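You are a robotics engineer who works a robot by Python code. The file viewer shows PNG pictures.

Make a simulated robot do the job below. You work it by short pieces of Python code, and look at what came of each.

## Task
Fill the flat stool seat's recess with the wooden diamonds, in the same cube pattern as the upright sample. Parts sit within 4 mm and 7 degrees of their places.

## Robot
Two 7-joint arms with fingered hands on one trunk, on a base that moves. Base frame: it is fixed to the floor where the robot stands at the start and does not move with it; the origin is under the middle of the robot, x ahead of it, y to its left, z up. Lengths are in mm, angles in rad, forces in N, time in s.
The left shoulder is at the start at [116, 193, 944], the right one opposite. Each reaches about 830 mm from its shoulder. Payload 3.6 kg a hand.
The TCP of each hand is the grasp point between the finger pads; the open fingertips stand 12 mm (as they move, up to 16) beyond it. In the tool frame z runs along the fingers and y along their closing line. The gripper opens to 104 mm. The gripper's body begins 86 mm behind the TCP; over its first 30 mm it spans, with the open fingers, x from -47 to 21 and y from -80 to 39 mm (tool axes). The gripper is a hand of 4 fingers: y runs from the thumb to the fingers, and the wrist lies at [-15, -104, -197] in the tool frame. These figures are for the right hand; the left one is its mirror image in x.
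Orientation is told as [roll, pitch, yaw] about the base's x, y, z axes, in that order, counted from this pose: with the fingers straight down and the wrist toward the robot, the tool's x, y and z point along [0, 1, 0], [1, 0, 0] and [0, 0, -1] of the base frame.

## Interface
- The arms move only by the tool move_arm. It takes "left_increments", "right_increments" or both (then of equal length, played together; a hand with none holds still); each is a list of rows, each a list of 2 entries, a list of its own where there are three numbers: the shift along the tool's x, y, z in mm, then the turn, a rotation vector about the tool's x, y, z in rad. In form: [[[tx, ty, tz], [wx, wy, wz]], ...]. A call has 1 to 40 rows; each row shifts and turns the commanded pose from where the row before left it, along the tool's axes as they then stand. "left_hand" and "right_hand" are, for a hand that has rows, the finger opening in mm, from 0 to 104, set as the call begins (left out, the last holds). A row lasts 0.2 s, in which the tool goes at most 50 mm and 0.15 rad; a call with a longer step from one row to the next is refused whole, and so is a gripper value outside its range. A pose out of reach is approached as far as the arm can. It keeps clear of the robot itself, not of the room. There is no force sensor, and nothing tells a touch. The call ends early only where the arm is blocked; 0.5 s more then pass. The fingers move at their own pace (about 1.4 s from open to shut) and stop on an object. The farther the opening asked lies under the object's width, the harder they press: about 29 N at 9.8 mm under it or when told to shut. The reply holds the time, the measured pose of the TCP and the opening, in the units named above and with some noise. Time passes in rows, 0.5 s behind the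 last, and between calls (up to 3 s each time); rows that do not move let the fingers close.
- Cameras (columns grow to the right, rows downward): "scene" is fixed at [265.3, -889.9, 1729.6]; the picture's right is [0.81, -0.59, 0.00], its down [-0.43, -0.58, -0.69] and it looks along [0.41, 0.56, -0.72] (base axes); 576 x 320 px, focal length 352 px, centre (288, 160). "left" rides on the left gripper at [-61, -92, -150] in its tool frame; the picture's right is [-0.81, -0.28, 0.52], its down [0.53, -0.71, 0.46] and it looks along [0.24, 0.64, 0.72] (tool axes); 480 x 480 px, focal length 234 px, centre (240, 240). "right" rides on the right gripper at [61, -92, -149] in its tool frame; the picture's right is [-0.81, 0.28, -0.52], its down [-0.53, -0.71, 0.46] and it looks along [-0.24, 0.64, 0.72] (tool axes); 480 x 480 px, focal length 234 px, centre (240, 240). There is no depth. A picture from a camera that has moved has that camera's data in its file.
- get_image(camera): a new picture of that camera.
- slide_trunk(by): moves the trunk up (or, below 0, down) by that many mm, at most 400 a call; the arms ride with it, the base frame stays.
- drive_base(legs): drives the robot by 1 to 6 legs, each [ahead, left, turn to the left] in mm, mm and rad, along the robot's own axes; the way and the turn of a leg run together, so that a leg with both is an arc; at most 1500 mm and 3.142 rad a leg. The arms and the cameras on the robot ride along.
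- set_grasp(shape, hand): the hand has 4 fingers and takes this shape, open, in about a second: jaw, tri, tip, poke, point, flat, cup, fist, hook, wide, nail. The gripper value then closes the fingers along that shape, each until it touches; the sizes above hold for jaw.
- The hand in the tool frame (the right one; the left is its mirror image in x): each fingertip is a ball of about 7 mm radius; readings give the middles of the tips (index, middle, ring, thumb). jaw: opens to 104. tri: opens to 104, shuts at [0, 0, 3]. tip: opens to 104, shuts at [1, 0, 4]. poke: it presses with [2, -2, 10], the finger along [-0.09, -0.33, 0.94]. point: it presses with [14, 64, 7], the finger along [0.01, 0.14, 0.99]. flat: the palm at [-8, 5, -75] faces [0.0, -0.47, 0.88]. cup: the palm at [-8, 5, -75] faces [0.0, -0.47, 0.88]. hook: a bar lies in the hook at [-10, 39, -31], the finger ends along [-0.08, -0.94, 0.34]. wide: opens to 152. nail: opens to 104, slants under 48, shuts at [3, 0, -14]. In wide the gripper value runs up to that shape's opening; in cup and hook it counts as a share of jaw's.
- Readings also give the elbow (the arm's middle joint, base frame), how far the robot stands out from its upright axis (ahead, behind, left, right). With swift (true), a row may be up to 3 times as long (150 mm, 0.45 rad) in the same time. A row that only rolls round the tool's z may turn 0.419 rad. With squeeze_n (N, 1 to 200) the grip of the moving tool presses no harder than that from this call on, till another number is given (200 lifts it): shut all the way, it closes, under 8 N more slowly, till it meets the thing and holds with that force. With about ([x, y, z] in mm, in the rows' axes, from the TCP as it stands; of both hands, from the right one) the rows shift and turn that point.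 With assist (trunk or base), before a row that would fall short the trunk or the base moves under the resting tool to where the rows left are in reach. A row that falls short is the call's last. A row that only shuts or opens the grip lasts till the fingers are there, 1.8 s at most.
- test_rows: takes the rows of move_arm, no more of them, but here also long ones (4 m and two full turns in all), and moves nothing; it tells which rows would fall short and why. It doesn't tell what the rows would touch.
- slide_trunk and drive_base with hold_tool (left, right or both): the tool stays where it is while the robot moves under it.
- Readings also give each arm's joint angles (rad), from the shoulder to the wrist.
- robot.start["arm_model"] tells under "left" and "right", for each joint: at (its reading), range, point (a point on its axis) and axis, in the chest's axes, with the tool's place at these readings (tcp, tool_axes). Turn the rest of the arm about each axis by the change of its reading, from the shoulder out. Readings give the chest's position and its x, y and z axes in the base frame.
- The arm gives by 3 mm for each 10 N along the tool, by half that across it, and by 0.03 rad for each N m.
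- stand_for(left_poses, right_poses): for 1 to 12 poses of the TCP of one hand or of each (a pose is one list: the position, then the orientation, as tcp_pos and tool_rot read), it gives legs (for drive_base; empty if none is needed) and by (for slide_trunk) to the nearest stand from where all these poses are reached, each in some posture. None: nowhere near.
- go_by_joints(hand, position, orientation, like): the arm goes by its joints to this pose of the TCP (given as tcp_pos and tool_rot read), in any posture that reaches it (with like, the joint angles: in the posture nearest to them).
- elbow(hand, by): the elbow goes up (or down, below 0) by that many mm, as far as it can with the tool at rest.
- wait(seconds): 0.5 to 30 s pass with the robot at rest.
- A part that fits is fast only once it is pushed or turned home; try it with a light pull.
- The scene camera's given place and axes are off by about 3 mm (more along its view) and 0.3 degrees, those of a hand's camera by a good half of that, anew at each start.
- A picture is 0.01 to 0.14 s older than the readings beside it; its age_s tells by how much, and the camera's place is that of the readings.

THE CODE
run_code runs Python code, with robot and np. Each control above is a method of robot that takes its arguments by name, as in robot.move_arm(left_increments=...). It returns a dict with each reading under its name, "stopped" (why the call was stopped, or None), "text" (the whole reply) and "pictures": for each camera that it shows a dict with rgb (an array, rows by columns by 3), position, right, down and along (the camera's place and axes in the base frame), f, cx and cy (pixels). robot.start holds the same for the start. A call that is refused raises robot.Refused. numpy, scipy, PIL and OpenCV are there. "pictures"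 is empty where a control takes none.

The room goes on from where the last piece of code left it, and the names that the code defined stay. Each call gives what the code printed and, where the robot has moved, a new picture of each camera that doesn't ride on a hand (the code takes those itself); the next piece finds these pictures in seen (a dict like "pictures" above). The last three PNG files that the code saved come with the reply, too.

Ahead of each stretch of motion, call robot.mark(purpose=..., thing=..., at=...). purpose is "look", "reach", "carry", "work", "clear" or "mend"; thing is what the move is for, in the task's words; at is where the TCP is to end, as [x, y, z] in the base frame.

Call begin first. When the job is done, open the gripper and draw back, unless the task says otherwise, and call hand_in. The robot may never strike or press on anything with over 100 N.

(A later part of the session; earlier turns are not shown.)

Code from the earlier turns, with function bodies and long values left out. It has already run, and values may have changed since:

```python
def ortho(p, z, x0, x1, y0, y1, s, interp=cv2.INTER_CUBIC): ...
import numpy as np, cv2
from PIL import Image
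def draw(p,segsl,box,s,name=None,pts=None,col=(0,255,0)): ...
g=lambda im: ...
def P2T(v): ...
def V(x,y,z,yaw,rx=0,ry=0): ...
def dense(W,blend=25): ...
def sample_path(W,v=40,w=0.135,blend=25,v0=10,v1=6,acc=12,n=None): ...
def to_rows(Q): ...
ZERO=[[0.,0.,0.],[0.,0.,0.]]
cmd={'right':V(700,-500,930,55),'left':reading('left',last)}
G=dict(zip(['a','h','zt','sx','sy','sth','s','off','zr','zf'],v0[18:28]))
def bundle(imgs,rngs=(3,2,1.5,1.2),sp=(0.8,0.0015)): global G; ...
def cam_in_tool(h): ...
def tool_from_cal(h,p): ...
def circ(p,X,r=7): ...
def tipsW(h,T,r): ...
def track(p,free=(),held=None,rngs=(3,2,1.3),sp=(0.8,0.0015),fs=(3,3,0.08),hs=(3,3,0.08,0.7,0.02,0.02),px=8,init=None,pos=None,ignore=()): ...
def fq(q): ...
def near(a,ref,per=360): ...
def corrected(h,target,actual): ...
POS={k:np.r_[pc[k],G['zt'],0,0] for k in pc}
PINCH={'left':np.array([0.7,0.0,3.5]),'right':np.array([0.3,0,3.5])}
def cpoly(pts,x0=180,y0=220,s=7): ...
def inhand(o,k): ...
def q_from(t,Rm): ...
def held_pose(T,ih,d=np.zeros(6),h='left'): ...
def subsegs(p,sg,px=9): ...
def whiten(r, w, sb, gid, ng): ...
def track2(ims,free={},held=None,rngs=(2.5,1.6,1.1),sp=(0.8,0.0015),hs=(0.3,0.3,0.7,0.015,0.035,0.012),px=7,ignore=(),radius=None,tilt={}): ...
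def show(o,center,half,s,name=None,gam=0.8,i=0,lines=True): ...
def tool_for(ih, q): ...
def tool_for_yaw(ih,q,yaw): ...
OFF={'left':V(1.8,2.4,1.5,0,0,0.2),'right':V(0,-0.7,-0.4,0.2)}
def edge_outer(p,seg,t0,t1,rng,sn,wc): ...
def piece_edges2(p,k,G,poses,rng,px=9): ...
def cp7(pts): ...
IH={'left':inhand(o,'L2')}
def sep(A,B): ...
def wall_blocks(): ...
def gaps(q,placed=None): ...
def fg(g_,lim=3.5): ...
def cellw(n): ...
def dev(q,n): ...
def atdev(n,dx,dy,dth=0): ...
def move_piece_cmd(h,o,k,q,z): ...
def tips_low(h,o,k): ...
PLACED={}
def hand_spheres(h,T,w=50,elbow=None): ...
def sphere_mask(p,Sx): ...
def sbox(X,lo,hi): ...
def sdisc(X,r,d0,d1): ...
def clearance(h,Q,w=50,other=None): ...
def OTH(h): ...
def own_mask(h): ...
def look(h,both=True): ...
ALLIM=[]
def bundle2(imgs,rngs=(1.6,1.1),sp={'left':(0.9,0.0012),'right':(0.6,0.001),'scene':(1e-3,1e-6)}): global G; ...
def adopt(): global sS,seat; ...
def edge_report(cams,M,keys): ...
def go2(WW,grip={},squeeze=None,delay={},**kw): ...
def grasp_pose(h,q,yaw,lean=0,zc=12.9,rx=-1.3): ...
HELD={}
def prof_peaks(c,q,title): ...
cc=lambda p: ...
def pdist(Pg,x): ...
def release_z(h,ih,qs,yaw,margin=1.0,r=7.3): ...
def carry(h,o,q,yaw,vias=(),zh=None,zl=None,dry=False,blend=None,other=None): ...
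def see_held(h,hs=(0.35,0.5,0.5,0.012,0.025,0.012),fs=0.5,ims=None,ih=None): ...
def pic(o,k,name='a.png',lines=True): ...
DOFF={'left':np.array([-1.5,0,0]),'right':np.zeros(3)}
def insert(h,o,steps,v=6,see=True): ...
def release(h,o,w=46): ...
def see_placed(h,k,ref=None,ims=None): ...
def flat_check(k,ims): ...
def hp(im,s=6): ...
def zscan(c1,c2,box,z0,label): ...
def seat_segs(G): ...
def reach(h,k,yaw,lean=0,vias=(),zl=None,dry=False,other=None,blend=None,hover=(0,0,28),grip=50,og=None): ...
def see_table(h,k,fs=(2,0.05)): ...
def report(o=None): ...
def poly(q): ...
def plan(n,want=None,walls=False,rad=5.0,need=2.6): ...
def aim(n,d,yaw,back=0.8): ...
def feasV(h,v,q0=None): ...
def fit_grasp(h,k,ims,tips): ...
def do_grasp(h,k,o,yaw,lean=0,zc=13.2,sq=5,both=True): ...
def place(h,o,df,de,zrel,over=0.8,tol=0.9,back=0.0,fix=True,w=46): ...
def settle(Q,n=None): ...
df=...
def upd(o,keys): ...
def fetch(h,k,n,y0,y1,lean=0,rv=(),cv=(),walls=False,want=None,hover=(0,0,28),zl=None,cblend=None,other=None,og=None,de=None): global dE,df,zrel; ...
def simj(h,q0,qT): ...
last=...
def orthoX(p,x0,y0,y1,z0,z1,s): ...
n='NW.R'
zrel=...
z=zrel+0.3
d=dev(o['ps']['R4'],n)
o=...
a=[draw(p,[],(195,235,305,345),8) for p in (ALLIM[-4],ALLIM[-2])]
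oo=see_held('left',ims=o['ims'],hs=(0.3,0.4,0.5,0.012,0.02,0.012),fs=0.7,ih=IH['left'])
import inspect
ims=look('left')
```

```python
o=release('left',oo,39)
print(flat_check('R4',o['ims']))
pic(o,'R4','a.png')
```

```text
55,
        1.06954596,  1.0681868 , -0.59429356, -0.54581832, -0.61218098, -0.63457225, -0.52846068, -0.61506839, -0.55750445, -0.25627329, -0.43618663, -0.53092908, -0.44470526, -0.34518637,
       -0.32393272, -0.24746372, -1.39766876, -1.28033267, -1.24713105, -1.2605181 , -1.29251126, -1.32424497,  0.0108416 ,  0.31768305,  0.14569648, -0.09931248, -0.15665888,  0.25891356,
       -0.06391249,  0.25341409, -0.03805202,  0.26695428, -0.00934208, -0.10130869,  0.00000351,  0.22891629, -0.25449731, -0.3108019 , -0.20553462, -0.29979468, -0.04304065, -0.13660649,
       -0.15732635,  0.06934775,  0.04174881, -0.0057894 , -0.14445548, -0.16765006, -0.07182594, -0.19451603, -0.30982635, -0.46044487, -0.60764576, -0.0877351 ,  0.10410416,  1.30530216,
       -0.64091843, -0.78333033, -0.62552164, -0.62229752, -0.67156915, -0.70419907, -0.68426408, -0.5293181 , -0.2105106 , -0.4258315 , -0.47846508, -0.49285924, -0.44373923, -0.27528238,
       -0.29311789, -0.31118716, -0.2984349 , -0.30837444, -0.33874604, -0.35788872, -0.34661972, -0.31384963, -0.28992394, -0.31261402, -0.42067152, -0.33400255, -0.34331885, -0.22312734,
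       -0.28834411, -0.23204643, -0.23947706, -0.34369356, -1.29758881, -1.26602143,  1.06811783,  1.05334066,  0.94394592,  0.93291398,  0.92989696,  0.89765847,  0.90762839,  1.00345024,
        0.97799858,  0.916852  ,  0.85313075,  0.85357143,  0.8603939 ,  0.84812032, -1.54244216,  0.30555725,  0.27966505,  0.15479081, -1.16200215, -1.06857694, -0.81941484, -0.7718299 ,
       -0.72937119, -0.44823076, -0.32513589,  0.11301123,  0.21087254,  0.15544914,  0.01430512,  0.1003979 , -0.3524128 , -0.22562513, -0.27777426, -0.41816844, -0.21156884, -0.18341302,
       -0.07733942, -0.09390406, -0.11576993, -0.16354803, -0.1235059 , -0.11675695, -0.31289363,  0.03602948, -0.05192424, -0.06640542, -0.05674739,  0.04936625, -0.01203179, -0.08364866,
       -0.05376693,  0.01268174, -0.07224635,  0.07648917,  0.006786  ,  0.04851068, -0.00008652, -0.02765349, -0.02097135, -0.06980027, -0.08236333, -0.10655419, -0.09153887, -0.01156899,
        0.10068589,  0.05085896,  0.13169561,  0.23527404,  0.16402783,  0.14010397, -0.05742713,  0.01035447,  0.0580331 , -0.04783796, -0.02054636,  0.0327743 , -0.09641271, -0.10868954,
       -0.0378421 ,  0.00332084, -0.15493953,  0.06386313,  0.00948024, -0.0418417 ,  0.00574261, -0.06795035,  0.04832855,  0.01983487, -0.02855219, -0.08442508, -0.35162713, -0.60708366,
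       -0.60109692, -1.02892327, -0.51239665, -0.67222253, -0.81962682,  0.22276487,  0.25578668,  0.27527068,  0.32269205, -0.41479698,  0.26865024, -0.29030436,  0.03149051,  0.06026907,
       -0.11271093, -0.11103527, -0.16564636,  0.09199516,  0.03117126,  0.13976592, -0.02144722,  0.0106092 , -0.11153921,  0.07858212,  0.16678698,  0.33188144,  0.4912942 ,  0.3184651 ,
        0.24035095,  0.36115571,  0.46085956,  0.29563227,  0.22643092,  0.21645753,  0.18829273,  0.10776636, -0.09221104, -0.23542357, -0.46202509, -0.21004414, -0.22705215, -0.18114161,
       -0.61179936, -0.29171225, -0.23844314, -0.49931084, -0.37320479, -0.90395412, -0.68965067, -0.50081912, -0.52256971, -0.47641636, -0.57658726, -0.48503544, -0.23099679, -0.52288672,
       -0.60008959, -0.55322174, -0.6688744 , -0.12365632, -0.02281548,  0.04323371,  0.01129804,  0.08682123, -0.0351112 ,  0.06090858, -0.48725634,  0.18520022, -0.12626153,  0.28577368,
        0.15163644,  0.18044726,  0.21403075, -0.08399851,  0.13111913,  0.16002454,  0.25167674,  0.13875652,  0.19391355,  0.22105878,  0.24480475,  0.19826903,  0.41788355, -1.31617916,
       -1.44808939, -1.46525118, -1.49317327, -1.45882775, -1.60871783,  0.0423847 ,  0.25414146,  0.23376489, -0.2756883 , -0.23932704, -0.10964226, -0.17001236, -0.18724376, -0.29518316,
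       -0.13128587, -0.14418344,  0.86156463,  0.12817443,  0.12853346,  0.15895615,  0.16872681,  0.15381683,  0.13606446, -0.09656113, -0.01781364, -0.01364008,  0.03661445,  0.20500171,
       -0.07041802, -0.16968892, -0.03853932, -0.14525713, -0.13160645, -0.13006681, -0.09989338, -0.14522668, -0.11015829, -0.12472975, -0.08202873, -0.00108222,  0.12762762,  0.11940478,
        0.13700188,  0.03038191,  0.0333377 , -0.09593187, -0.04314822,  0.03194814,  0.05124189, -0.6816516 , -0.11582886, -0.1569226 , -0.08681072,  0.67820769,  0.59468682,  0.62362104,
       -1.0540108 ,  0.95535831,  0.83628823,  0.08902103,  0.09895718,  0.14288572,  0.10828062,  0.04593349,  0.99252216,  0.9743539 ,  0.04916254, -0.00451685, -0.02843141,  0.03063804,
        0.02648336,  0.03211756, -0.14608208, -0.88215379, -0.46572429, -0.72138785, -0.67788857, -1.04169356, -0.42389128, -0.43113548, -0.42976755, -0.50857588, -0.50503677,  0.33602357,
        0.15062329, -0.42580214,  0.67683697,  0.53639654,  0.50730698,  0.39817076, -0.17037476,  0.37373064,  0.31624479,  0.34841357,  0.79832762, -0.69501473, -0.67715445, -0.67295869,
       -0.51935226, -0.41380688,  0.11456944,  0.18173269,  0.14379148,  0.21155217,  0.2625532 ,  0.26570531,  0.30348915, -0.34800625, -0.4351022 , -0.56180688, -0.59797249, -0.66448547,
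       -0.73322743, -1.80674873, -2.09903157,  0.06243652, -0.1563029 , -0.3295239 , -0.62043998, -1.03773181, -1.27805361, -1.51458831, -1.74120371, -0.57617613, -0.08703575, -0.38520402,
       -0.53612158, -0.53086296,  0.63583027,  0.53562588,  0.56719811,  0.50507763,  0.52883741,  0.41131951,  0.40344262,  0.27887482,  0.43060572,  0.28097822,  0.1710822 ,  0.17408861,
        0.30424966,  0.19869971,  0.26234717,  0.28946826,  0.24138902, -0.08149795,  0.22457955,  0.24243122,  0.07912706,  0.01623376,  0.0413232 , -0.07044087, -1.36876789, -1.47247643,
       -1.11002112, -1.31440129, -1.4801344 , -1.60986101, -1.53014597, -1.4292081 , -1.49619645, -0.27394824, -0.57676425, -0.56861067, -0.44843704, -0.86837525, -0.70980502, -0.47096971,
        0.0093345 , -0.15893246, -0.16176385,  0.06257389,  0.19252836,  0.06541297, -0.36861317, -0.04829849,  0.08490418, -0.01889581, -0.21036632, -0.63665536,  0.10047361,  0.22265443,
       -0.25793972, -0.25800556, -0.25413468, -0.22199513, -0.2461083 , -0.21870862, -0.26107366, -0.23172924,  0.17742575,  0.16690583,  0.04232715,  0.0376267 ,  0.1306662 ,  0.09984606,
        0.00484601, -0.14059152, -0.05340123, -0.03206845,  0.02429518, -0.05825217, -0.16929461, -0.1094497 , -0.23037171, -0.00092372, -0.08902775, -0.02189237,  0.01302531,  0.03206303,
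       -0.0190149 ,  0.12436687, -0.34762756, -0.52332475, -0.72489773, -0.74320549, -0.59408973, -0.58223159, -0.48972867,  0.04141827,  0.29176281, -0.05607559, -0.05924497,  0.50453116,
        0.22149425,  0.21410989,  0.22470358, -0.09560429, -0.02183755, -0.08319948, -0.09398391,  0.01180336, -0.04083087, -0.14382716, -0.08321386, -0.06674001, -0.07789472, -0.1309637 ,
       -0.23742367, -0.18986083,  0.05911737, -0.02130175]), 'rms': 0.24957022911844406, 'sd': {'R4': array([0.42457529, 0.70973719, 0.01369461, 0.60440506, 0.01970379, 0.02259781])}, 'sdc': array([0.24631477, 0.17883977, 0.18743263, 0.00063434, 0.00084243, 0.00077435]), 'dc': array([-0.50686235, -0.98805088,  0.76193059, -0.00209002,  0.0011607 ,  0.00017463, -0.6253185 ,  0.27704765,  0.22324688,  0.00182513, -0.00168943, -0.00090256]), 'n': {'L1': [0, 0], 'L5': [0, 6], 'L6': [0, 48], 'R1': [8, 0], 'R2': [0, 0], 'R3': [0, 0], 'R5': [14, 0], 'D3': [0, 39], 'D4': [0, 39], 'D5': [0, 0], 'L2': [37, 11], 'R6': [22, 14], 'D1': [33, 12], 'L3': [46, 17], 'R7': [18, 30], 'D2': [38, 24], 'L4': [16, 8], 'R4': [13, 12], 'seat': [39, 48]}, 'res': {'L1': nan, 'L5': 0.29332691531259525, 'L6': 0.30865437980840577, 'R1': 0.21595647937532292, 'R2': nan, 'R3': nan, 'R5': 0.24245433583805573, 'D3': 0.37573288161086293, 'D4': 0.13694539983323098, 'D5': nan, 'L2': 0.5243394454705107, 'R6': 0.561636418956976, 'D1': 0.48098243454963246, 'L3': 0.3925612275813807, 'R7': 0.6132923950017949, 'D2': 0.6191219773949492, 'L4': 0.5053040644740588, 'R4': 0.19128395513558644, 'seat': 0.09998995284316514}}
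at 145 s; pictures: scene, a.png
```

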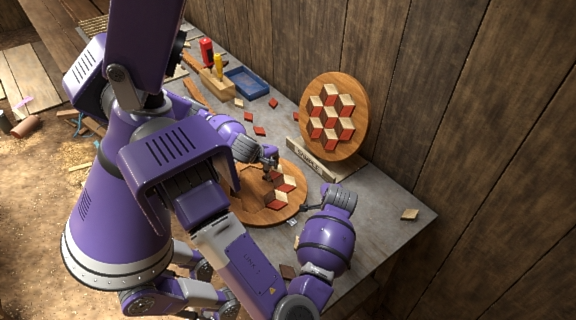

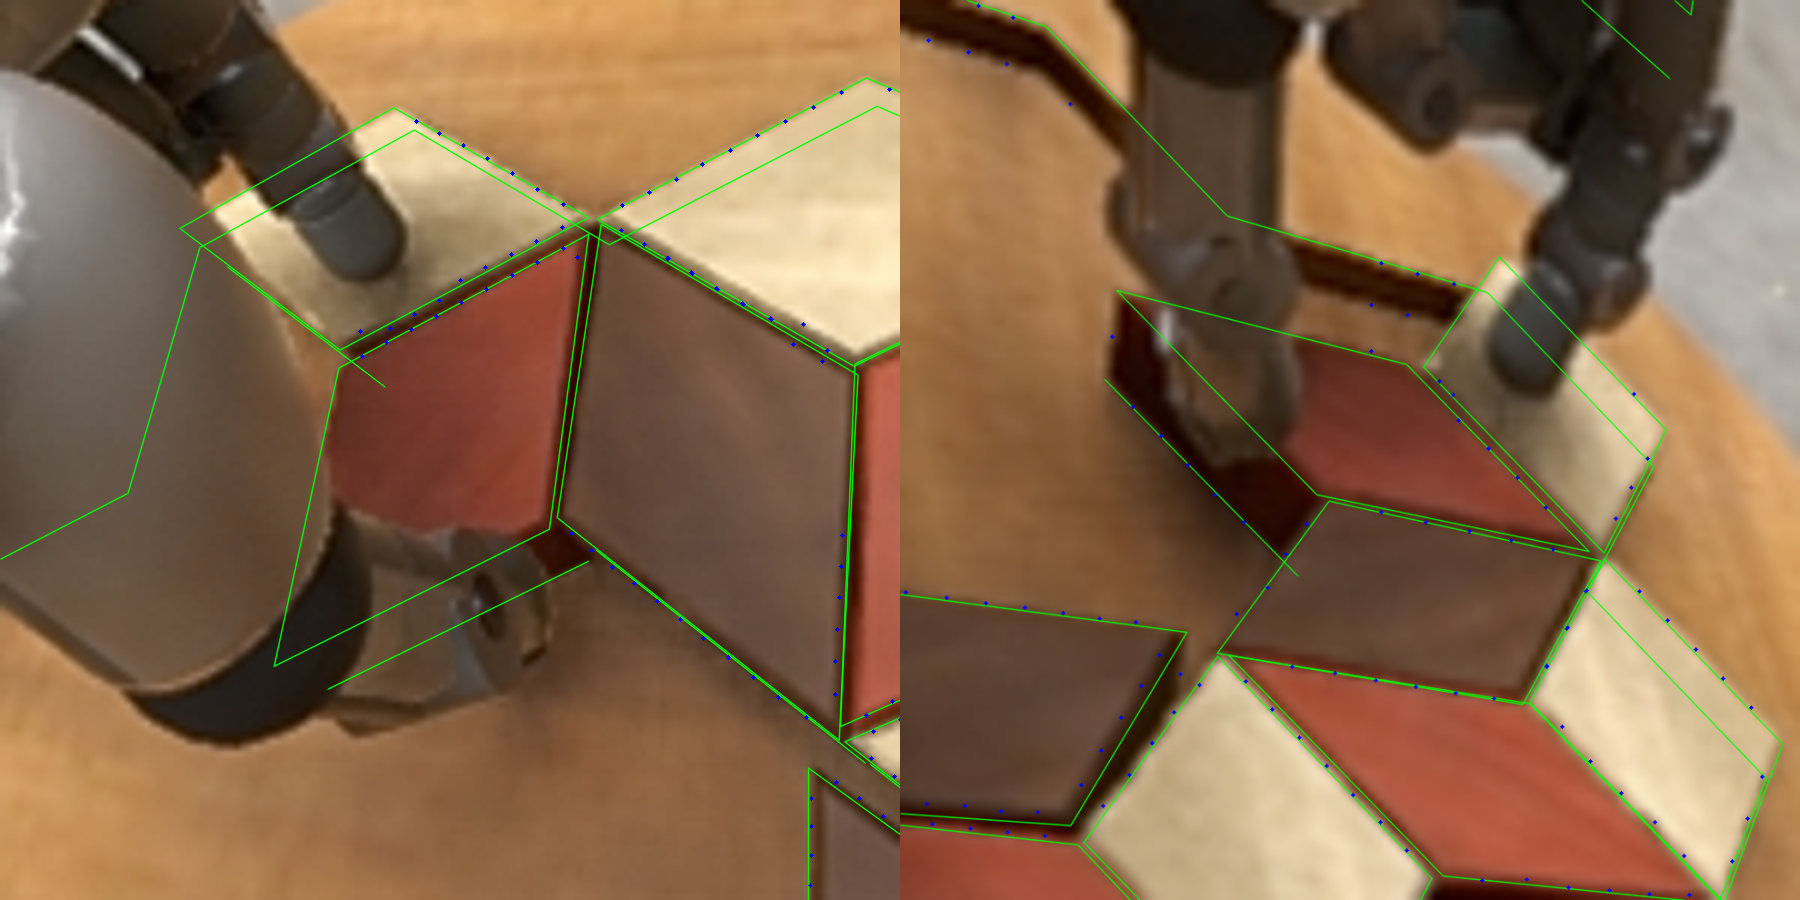

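```python
_=flat_check('R4',o['ims']);report(o)
print(fg(gaps(POS['R4'],[k for k in PLACED if k!='R4'])))
print(POS.keys()); 
for k in POS:
    if k not in PLACED: print(k,fq(POS[k]))
for n in ['NW.D','C.L','C.R','C.D','SE.L','SE.R','SE.D','W.L','W.R','SW.L','SW.R','W.D','SW.D']: print(n,cellw(n).round(2))
plan('NW.D',None,False); plan('NW.D',None,True)
print(G, PINCH, DOFF, OFF)
print(last['text'])
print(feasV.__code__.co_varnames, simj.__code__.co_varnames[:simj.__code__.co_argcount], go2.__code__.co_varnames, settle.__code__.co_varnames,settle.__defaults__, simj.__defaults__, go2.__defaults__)
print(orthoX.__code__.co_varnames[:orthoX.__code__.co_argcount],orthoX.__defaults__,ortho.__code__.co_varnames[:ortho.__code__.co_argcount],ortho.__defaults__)
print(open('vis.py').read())
```

```text
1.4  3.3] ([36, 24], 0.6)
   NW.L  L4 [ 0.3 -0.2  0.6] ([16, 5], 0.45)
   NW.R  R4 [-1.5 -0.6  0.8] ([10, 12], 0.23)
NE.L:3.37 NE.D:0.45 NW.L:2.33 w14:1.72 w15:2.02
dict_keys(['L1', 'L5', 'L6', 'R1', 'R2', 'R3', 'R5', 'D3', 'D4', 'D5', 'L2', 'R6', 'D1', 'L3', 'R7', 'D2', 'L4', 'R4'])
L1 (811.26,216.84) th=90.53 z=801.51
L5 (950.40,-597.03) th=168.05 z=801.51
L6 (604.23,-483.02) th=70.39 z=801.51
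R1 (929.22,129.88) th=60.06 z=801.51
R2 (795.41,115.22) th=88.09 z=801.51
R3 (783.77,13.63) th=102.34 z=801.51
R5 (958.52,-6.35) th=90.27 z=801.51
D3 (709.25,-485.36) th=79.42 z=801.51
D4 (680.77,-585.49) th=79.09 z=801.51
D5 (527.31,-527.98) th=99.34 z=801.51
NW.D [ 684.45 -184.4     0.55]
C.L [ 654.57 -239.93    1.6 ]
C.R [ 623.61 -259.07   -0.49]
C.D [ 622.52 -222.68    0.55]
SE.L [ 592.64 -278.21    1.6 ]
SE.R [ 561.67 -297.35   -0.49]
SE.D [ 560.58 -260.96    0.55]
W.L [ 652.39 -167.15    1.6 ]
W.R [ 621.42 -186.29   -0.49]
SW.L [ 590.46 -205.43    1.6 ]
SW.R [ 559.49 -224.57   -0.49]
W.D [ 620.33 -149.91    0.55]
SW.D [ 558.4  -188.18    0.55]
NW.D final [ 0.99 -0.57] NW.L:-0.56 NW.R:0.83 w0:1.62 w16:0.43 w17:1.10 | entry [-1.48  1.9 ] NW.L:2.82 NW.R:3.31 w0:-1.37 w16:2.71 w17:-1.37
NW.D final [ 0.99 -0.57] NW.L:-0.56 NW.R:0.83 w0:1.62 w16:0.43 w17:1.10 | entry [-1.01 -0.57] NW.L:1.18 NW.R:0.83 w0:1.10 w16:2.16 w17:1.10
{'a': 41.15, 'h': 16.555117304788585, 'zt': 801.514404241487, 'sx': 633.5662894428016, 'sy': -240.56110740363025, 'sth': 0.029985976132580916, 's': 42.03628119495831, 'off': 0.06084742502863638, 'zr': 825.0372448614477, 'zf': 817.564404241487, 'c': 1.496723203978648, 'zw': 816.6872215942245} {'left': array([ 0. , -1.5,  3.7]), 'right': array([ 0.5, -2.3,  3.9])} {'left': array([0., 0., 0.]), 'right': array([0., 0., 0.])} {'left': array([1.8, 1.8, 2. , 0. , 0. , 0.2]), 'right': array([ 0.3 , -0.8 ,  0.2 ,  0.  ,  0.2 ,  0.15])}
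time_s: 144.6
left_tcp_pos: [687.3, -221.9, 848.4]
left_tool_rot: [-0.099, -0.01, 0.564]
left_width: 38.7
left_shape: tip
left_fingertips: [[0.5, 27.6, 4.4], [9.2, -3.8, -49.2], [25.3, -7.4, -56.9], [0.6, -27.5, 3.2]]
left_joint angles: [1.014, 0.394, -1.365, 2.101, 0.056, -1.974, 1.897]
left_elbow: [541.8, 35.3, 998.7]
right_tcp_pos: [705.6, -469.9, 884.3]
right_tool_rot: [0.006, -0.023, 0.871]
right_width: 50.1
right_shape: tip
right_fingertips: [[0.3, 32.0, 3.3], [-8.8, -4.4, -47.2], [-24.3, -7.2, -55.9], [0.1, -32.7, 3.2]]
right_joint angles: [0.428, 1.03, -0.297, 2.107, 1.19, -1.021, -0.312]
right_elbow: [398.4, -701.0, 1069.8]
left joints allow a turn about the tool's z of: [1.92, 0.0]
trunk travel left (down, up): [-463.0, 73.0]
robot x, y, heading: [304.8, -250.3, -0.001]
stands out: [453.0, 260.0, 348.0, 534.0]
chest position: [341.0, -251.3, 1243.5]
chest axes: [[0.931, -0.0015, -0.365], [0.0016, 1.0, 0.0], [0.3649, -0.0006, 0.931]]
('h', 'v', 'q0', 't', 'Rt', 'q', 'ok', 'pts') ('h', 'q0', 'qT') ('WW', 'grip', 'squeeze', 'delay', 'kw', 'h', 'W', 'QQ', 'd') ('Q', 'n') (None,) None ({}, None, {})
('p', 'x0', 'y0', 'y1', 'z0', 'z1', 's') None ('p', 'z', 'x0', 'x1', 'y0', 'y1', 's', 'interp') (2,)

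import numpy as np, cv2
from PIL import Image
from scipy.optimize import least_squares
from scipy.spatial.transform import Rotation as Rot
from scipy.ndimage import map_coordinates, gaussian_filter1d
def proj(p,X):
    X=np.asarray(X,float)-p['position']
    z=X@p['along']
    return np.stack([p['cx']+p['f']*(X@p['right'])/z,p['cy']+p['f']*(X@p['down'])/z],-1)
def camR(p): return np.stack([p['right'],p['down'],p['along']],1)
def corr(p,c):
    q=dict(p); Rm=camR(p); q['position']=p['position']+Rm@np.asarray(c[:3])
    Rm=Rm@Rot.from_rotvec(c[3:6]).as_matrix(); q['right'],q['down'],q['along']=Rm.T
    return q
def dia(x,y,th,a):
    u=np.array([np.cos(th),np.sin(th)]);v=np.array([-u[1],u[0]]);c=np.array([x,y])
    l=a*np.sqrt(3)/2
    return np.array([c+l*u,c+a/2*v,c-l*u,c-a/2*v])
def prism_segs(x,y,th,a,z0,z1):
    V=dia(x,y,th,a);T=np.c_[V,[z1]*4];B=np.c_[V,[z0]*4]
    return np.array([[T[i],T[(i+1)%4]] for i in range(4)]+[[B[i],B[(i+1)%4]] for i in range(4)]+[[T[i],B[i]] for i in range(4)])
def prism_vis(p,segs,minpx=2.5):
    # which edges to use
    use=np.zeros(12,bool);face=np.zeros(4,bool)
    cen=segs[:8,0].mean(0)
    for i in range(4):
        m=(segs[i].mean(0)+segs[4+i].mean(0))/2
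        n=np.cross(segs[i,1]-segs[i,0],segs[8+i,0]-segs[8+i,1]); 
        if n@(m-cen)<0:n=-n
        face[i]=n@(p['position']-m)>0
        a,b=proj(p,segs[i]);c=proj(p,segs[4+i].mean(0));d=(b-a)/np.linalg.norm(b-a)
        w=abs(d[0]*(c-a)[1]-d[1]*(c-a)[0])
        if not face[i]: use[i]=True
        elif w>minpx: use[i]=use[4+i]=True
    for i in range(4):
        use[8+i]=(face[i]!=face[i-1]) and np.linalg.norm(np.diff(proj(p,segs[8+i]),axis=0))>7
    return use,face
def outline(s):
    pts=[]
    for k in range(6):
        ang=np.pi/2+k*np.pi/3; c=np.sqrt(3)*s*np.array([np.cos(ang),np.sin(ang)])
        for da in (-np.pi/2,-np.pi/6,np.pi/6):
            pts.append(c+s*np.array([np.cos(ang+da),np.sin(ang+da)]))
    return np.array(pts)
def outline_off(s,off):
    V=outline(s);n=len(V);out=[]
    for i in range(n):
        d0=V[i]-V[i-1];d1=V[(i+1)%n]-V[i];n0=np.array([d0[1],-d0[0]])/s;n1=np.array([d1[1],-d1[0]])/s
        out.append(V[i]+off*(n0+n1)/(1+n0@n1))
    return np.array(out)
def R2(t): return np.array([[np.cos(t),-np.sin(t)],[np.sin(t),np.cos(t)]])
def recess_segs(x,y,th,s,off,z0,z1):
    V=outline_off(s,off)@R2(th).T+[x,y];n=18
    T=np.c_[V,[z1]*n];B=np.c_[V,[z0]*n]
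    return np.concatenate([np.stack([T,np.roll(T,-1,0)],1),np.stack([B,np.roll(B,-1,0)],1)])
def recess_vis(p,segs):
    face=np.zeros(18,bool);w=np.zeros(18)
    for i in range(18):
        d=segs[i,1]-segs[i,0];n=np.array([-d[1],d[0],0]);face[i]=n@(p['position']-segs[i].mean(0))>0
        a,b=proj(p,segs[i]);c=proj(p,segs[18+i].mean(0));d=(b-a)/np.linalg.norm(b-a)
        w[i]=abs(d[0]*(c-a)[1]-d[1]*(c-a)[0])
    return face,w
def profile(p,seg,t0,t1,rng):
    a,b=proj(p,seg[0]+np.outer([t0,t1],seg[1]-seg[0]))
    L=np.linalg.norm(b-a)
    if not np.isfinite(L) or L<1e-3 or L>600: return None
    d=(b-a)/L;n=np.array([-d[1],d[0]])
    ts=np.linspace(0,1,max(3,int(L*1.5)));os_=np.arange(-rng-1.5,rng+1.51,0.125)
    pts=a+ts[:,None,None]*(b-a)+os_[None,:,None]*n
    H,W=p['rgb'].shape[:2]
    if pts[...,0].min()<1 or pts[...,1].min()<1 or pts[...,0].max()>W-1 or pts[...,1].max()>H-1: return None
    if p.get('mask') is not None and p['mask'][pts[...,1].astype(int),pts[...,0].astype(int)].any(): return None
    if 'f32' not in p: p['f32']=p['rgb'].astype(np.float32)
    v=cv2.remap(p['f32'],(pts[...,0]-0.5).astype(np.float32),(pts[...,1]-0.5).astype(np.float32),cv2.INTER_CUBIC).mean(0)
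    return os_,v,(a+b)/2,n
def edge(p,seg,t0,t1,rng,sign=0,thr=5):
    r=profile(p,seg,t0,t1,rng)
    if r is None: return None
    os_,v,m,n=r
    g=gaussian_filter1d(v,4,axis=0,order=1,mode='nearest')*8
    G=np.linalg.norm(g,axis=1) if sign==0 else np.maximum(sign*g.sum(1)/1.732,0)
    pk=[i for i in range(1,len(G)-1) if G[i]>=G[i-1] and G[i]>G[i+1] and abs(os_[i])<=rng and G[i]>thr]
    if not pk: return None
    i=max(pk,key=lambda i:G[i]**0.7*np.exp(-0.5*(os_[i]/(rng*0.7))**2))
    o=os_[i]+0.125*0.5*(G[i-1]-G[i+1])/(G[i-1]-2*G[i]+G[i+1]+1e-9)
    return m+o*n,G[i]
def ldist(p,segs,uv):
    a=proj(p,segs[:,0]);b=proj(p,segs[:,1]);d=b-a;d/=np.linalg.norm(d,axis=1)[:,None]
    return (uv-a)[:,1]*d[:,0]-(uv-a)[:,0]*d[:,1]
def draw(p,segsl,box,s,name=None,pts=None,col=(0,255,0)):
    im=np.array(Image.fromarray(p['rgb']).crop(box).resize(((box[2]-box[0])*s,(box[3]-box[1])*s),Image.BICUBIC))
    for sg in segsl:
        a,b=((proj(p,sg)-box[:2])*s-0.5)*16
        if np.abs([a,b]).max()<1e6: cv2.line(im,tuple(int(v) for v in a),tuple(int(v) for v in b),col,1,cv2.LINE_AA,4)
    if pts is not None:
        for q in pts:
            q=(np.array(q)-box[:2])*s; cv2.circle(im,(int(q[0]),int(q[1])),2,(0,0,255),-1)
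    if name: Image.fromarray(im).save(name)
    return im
at 145 s; pictures: none, as the robot has not moved
```

```python
def dry(h,k,n,y0,y1,lean=0,rv=(),cv=(),other=None,start=None):
    gp=grasp_pose(h,POS[k],y0,lean,13.3);s=cmd[h] if start is None else start
    t=cellw(n);pl=grasp_pose(h,np.r_[t,G['zf'],0,0],y1,lean,13.3)
    W=[s]+([s+V(0,0,20,0)] if s[2]<858 else [])+[np.array(v,float) for v in rv]+[gp+V(0,0,40,0),gp,gp+V(0,0,50,0)]+[np.array(v,float) for v in cv]+[pl+V(0,0,28,0),pl+V(0,0,8,0)]
    Q=[np.array(W[0],float)[None]]
    for a,b in zip(W[:-1],W[1:]):
        nn=int(max(1,np.ceil(max(np.linalg.norm((b-a)[:3])/150,np.abs((b-a)[3:]).max()/30))));Q.append(np.linspace(a,b,nn+1)[1:])
    Q=np.concatenate(Q);print('gp',gp.round(1),'pl',pl.round(1),len(Q))
    print('clear',clearance(h,dense(W,5)[::8],50,[cmd[OTH(h)] if other is None else other]))
    print(robot.test_rows(**{h+'_increments':to_rows(Q)})['text'])
LP=V(700,30,900,-65);RP=V(705,-470,885,50)
dry('right','D3','NW.D',21,-28,other=LP)
QL=sample_path([cmd['left'],cmd['left']+V(0,0,35,0),LP],blend=22)
print(len(QL),clearance('left',QL,45),robot.test_rows(left_increments=to_rows(QL))['text'])
```

```text
gp [ 711.5 -485.1  818.8   19.4   -1.3    0. ] pl [ 686.2 -185.9  834.8  -28.3   -1.3    0. ] 9
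clear {}
right hand would fall short: row 6, 7, 8 (row 6: the arm would meet the other arm; short by 78.0 mm and 0.227 rad; the last pose is in reach with the trunk moved by -150.0 mm; with assist the robot looks for a place from which the rows are in reach)
right fingertips at the last pose, as now bent (base frame): [[714.0, -201.0, 839.0], [677.0, -192.0, 889.0], [666.0, -204.0, 898.0], [657.0, -171.0, 839.0]]
17 {'bar': 50} every row is in reach
left fingertips at the last pose, as now bent (base frame): [[710.0, 5.0, 895.0], [705.0, 36.0, 948.0], [718.0, 47.0, 956.0], [686.0, 55.0, 896.0]]
at 145 s; pictures: scene
```

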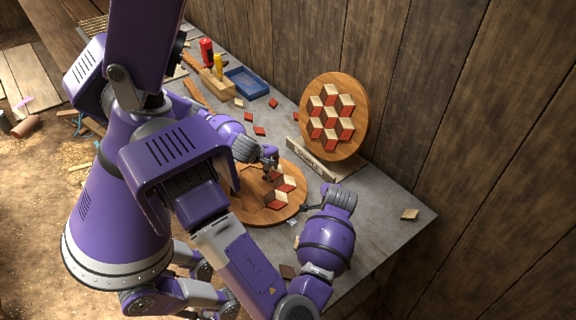

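```python
def dry(h,k,n,y0,y1,lean=0,rv=(),cv=(),other=None,start=None):
    gp=grasp_pose(h,POS[k],y0,lean,13.3);s=cmd[h] if start is None else start
    t=cellw(n);pl=grasp_pose(h,np.r_[t,G['zf'],0,0],y1,lean,13.3)
    W=[s]+([s+V(0,0,20,0)] if s[2]<858 else [])+[np.array(v,float) for v in rv]+[gp+V(0,0,40,0),gp,gp+V(0,0,50,0)]+[np.array(v,float) for v in cv]+[pl+V(0,0,28,0),pl+V(0,0,8,0)]
    Q=[np.array(W[0],float)[None]]
    for a,b in zip(W[:-1],W[1:]):
        nn=int(max(1,np.ceil(max(np.linalg.norm((b-a)[:3])/150,np.abs((b-a)[3:]).max()/30))));Q.append(np.linspace(a,b,nn+1)[1:])
    Q=np.concatenate(Q);print('gp',gp.round(1),'pl',pl.round(1),len(Q))
    o_=OTH(h);print('clear',clearance(h,dense(W,5)[::8],50,[cmd[o_] if other is None else other]))
    kw={h+'_increments':to_rows(Q)}
    if other is not None:
        r=to_rows(np.array([cmd[o_],cmd[o_]+V(0,0,30,0),(cmd[o_]+V(0,0,30,0)+other)/2,other]));kw[o_+'_increments']=r+[ZERO]*(len(Q)-1-len(r))
    print(robot.test_rows(**kw)['text'])
dry('right','D3','NW.D',21,-28,other=LP)
```

```text
gp [ 711.5 -485.1  818.8   19.4   -1.3    0. ] pl [ 686.2 -185.9  834.8  -28.3   -1.3    0. ] 9
clear {}
every row is in reach
left fingertips at the last pose, as now bent (base frame): [[710.0, 5.0, 895.0], [705.0, 36.0, 948.0], [718.0, 47.0, 956.0], [686.0, 55.0, 896.0]]
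right fingertips at the last pose, as now bent (base frame): [[714.0, -201.0, 839.0], [677.0, -192.0, 889.0], [666.0, -204.0, 898.0], [657.0, -171.0, 839.0]]
at 145 s; pictures: scene
```

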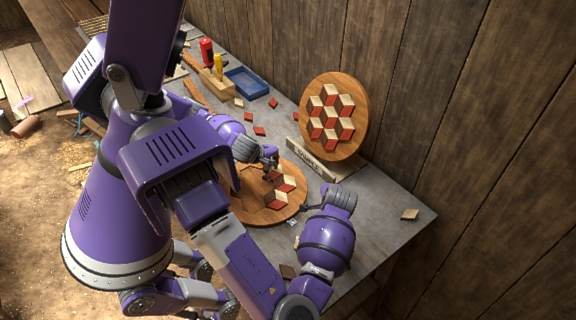

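```python
o=fetch('right','D3','NW.D',21,-28,other=QL,og=50,want=(0.3,-0.7),de=(-2.0,1.5))
```

```text
clear {}
right t=148.2 rows=16 cmd=[ 711.8 -485.9  847.    19.4   -1.1    0.2] err=[-0.7  0.7 -0.5  0.2 -0.2 -0. ] w=50.1 tips=[0.3, 32.0, 3.3],[0.1, -32.7, 3.2] elb=[361.9, -676.9, 1026.1] q4=2.166
left t=148.2 rows=16 cmd=[700.  30. 900. -65.   0.   0.] err=[-1.9 -0.8 -0.8 -0.1 -0.3 -0.5] w=47.5 tips=[0.3, 32.4, 4.1],[-0.3, -32.3, 3.6] elb=[427.2, 244.4, 1207.0] q4=1.936
hover D3 (709.17,-485.41) th=79.30 z=801.51 n [25, 10] res 0.13 off [ 0.33 -0.06  0.56 -0.06  0.36  0.07]
NW.D final [ 0.3 -0.7] NW.L:-0.03 NW.R:0.73 w0:1.23 w16:1.09 w17:1.23 | entry [-1.82  1.42] NW.L:2.87 NW.R:2.85 w0:-0.89 w16:2.76 w17:-0.89
right t=149.2 rows=3 cmd=[ 711.8 -485.2  819.2   19.2   -0.9    0.1] err=[-0.9  0.5 -0.4  0.  -0.1 -0.1] w=50.1 tips=[0.3, 32.0, 3.3],[0.1, -32.7, 3.2] elb=[353.7, -668.0, 1020.2] q4=2.1
right t=150.5 rows=1 cmd=[ 711.8 -485.2  819.2   19.2   -0.9    0.1] err=[-0.9  0.4 -0.4  0.  -0.1 -0. ] w=33.4 tips=[0.1, 22.9, 3.9],[-0.2, -23.8, 3.0] elb=[353.7, -668.0, 1020.2] q4=2.1
grasp D3 off [ 0.66 -0.13  0.99 -0.01  0.18 -0.01] (709.61,-485.17) th=79.46 z=801.51 moved [0.43 0.23] 0.15 inhand [ 0.38 -1.76 16.69] tips [13.3, 13.3] [26, 7] 0.14
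clear {}
right t=153.3 rows=13 cmd=[ 684.1 -184.1  856.8  -28.5   -0.9    0.1] err=[-1.1  0.1 -0.3  0.1  0.  -0.1] w=31.0 tips=[0.1, 22.9, 3.9],[-0.2, -23.8, 3.0] elb=[459.2, -384.0, 945.6] q4=1.815
held D3 dev [-2.22  0.83  0.14] z-zf 21.92 tilt [-0.2  0.9] d [-0.04  0.11  0.46  0.51 -0.47 -0.  ] n [33, 18] res 0.27 off [ 0.74  0.41  0.16 -0.15  0.01  0.1 ]
   gaps NW.L:3.00 NW.R:2.30 w0:-0.28 w16:2.89 w17:-0.38 | nb {'NE.D': [0.2, -0.3, -0.3], 'NW.L': [0.1, -0.5, 1.3], 'NW.R': [-1.5, -0.7, 1.1]}
zrel 10.91
at 153 s; pictures: scene, c.png, b.png, a.png
```

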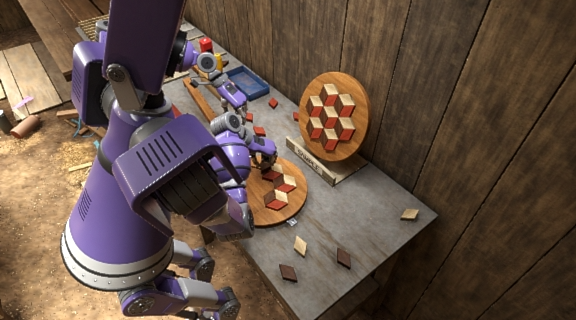

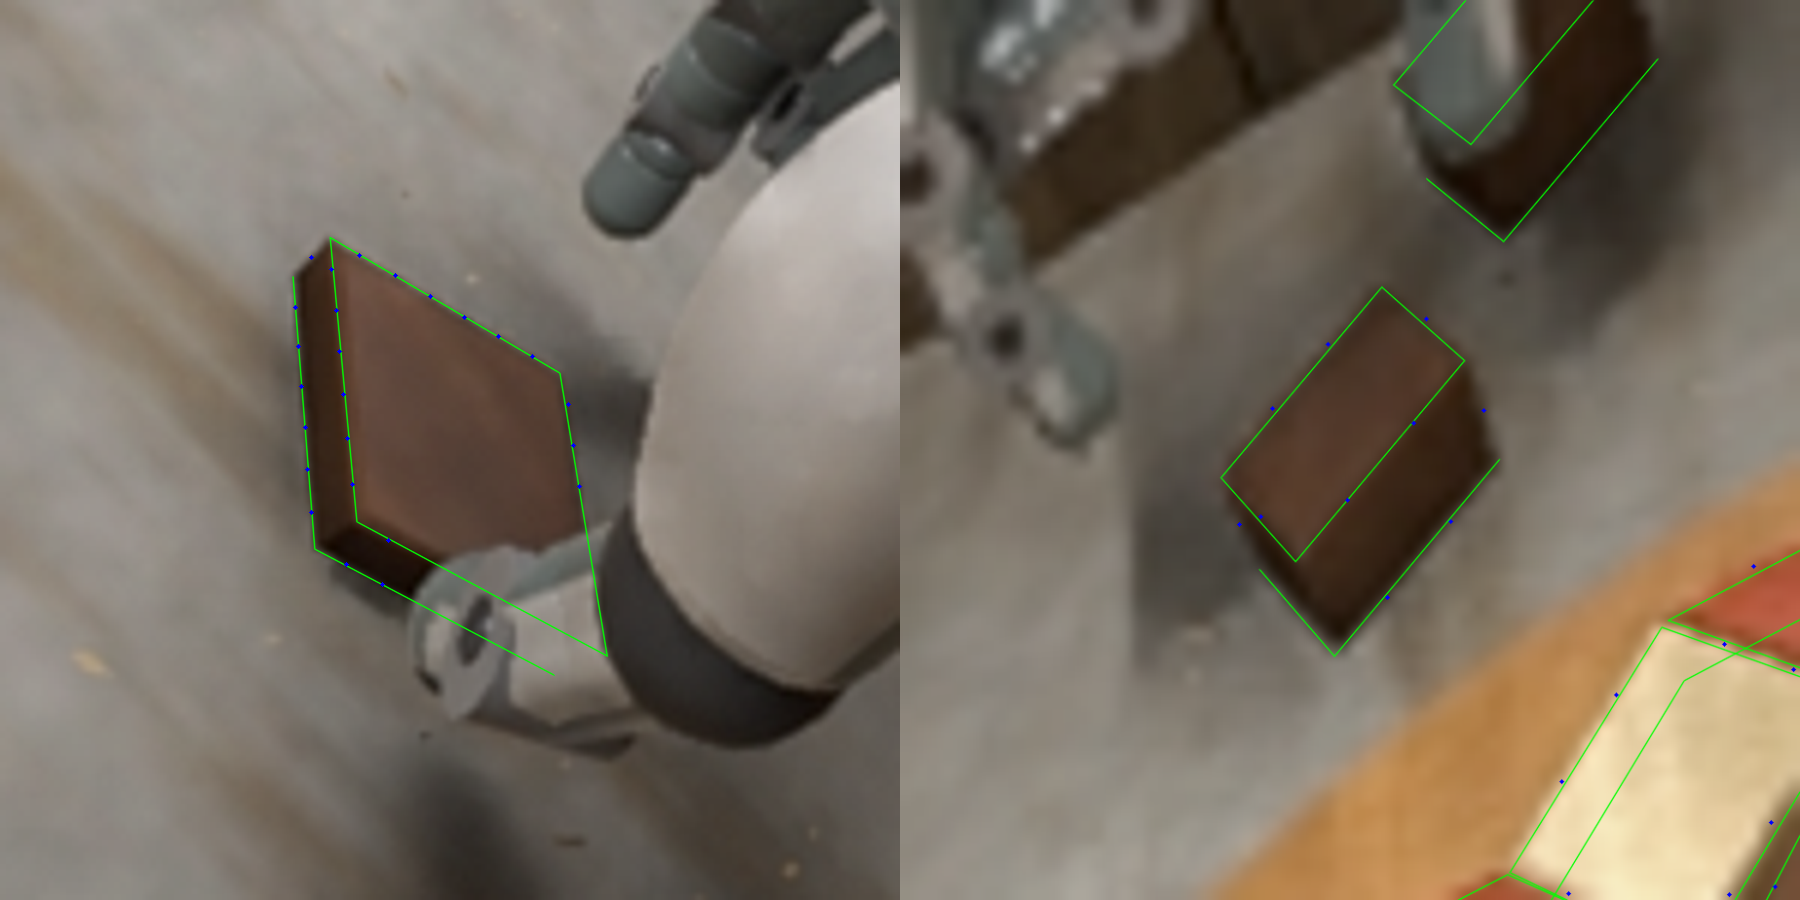

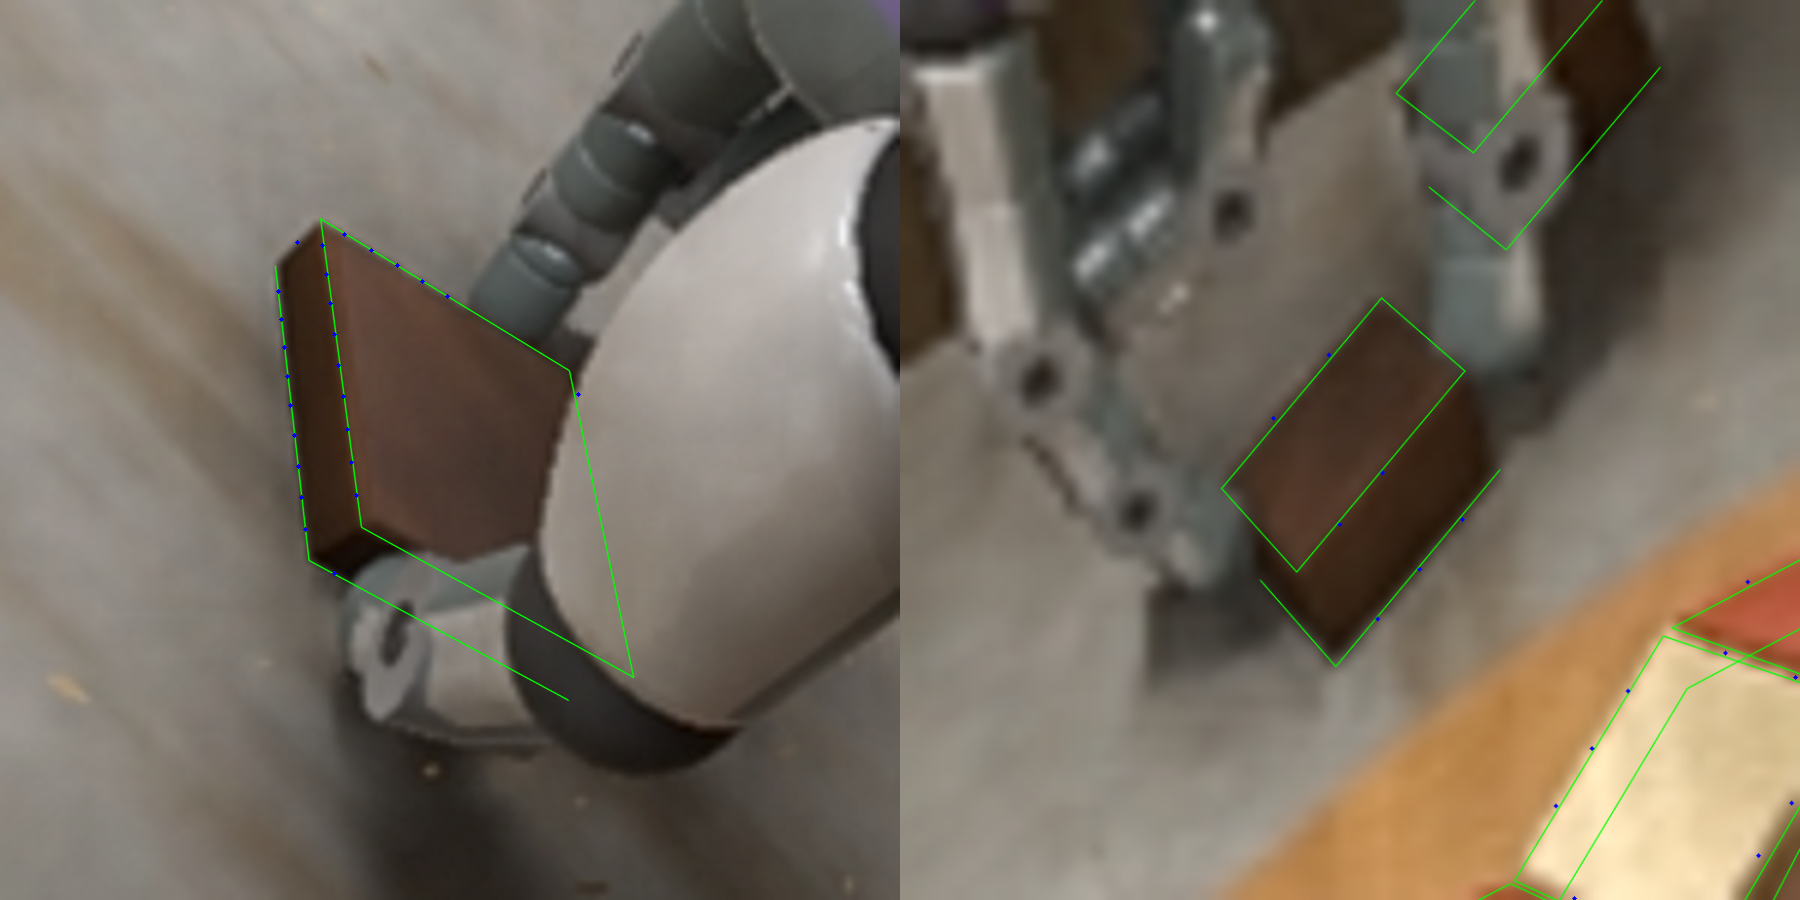

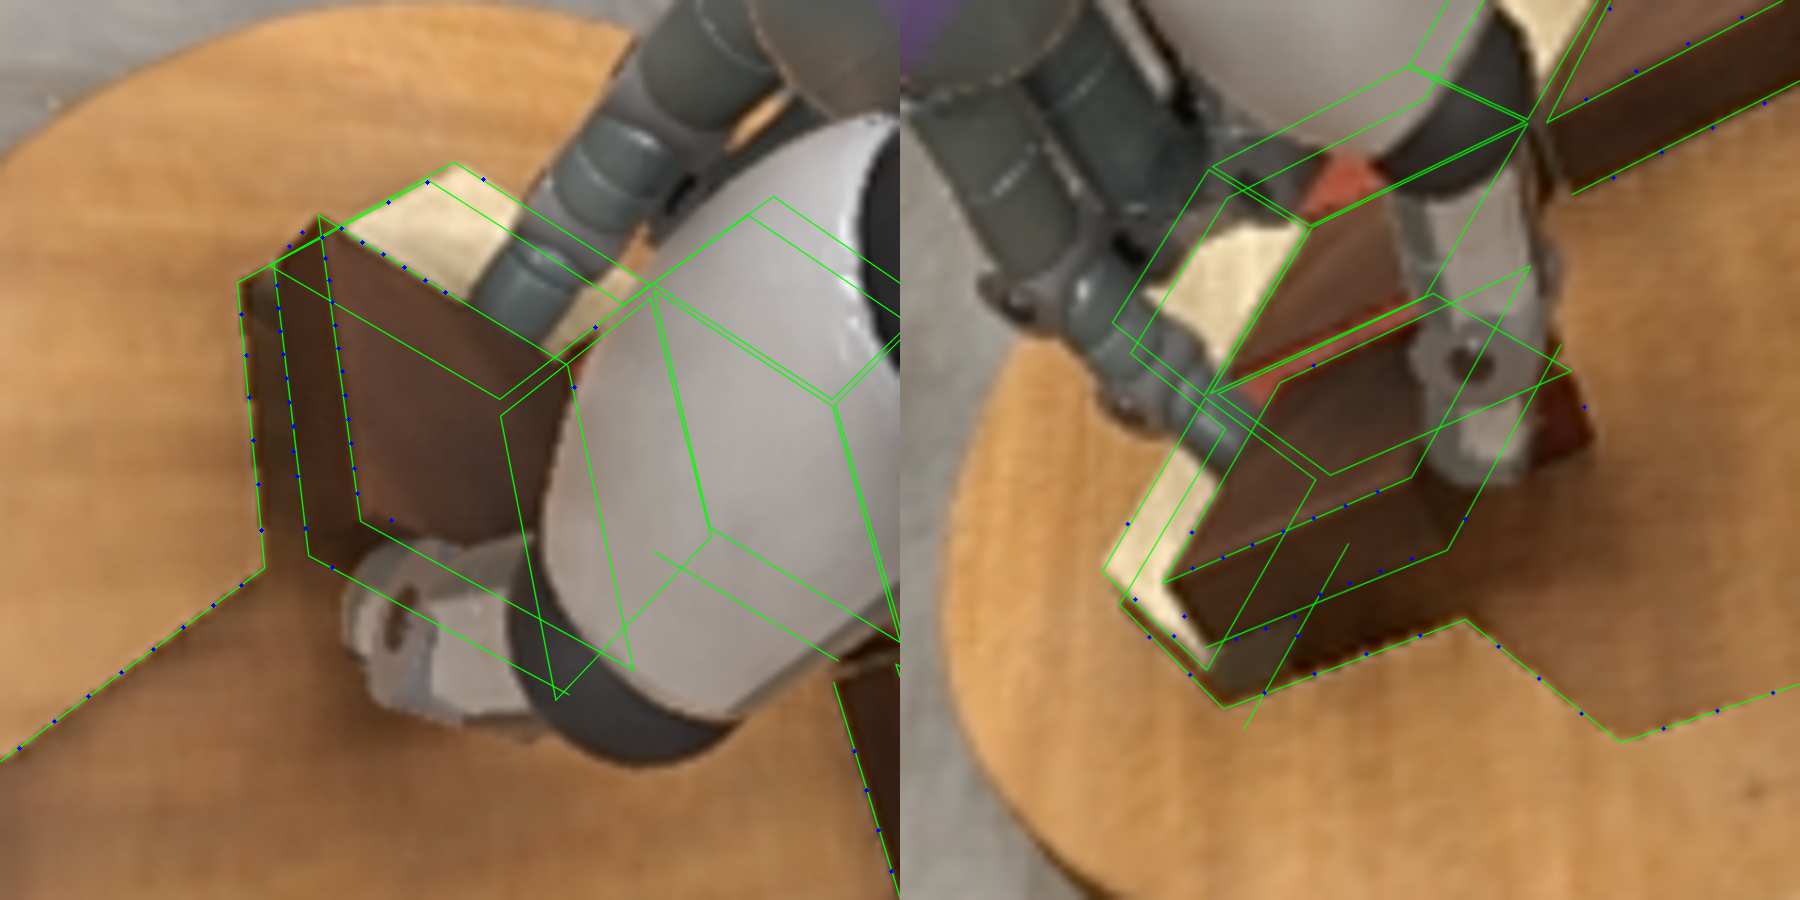

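```python
o=place('right',o,df,(-2.1,1.0),zrel,over=0.6,w=40)
if 'right' not in HELD: _=flat_check('D3',o['ims'])
pic(o,'D3')
```

```text
right t=154.8 rows=7 cmd=[ 687.2 -185.9  845.8  -28.6   -0.9    0.1] err=[-1.   0.9 -0.   0.3 -0.1 -0.1] w=31.7 tips=[0.1, 21.2, 4.2],[-0.2, -23.8, 3.0] elb=[485.1, -408.7, 952.7] q4=1.798
held D3 dev [ 0.37 -1.2   0.37] z-zf 11.33 tilt [-0.2  0.2] d [-0.06 -0.39  0.42 -0.03 -0.2  -0.24] n [31, 16] res 0.18 off [ 0.87  0.79 -0.23 -0.28  0.11  0.05]
   gaps NW.L:-0.14 NW.R:0.63 w0:1.80 w16:1.28 w17:1.53 | nb {'NE.D': [0.2, -0.3, -0.3], 'NW.L': [0.1, -0.5, 1.3], 'NW.R': [-1.3, -1.0, 1.0]}
right t=155.9 rows=1 cmd=[ 687.2 -185.9  845.8  -28.6   -0.9    0.1] err=[-1.1  0.7 -0.1  0.2 -0.1 -0.1] w=37.6 tips=[0.0, 25.1, 4.4],[-0.4, -27.7, 2.7] elb=[485.1, -408.7, 952.7] q4=1.798
placed D3 NW.D dev [ 0.45 -1.34  0.02] shift [ 0.08 -0.14 -0.36] n [17, 11] res 0.3 sd [0.25 0.28 0.  ]
   gaps NW.L:-0.47 NW.R:0.44 w0:1.88 w16:1.28 w17:1.86 | nb {'NE.D': [0.2, -0.3, -0.3], 'NW.L': [0.1, -0.5, 1.3], 'NW.R': [-1.3, -1.0, 1.0]}
flat? D3 dev [ 0.04 -1.36  0.23] z-zf 0.86 tilt [-0.7 -0.5] sd [0.67 1.13 1.02] res 0.27
at 156 s; pictures: scene, a.png
```

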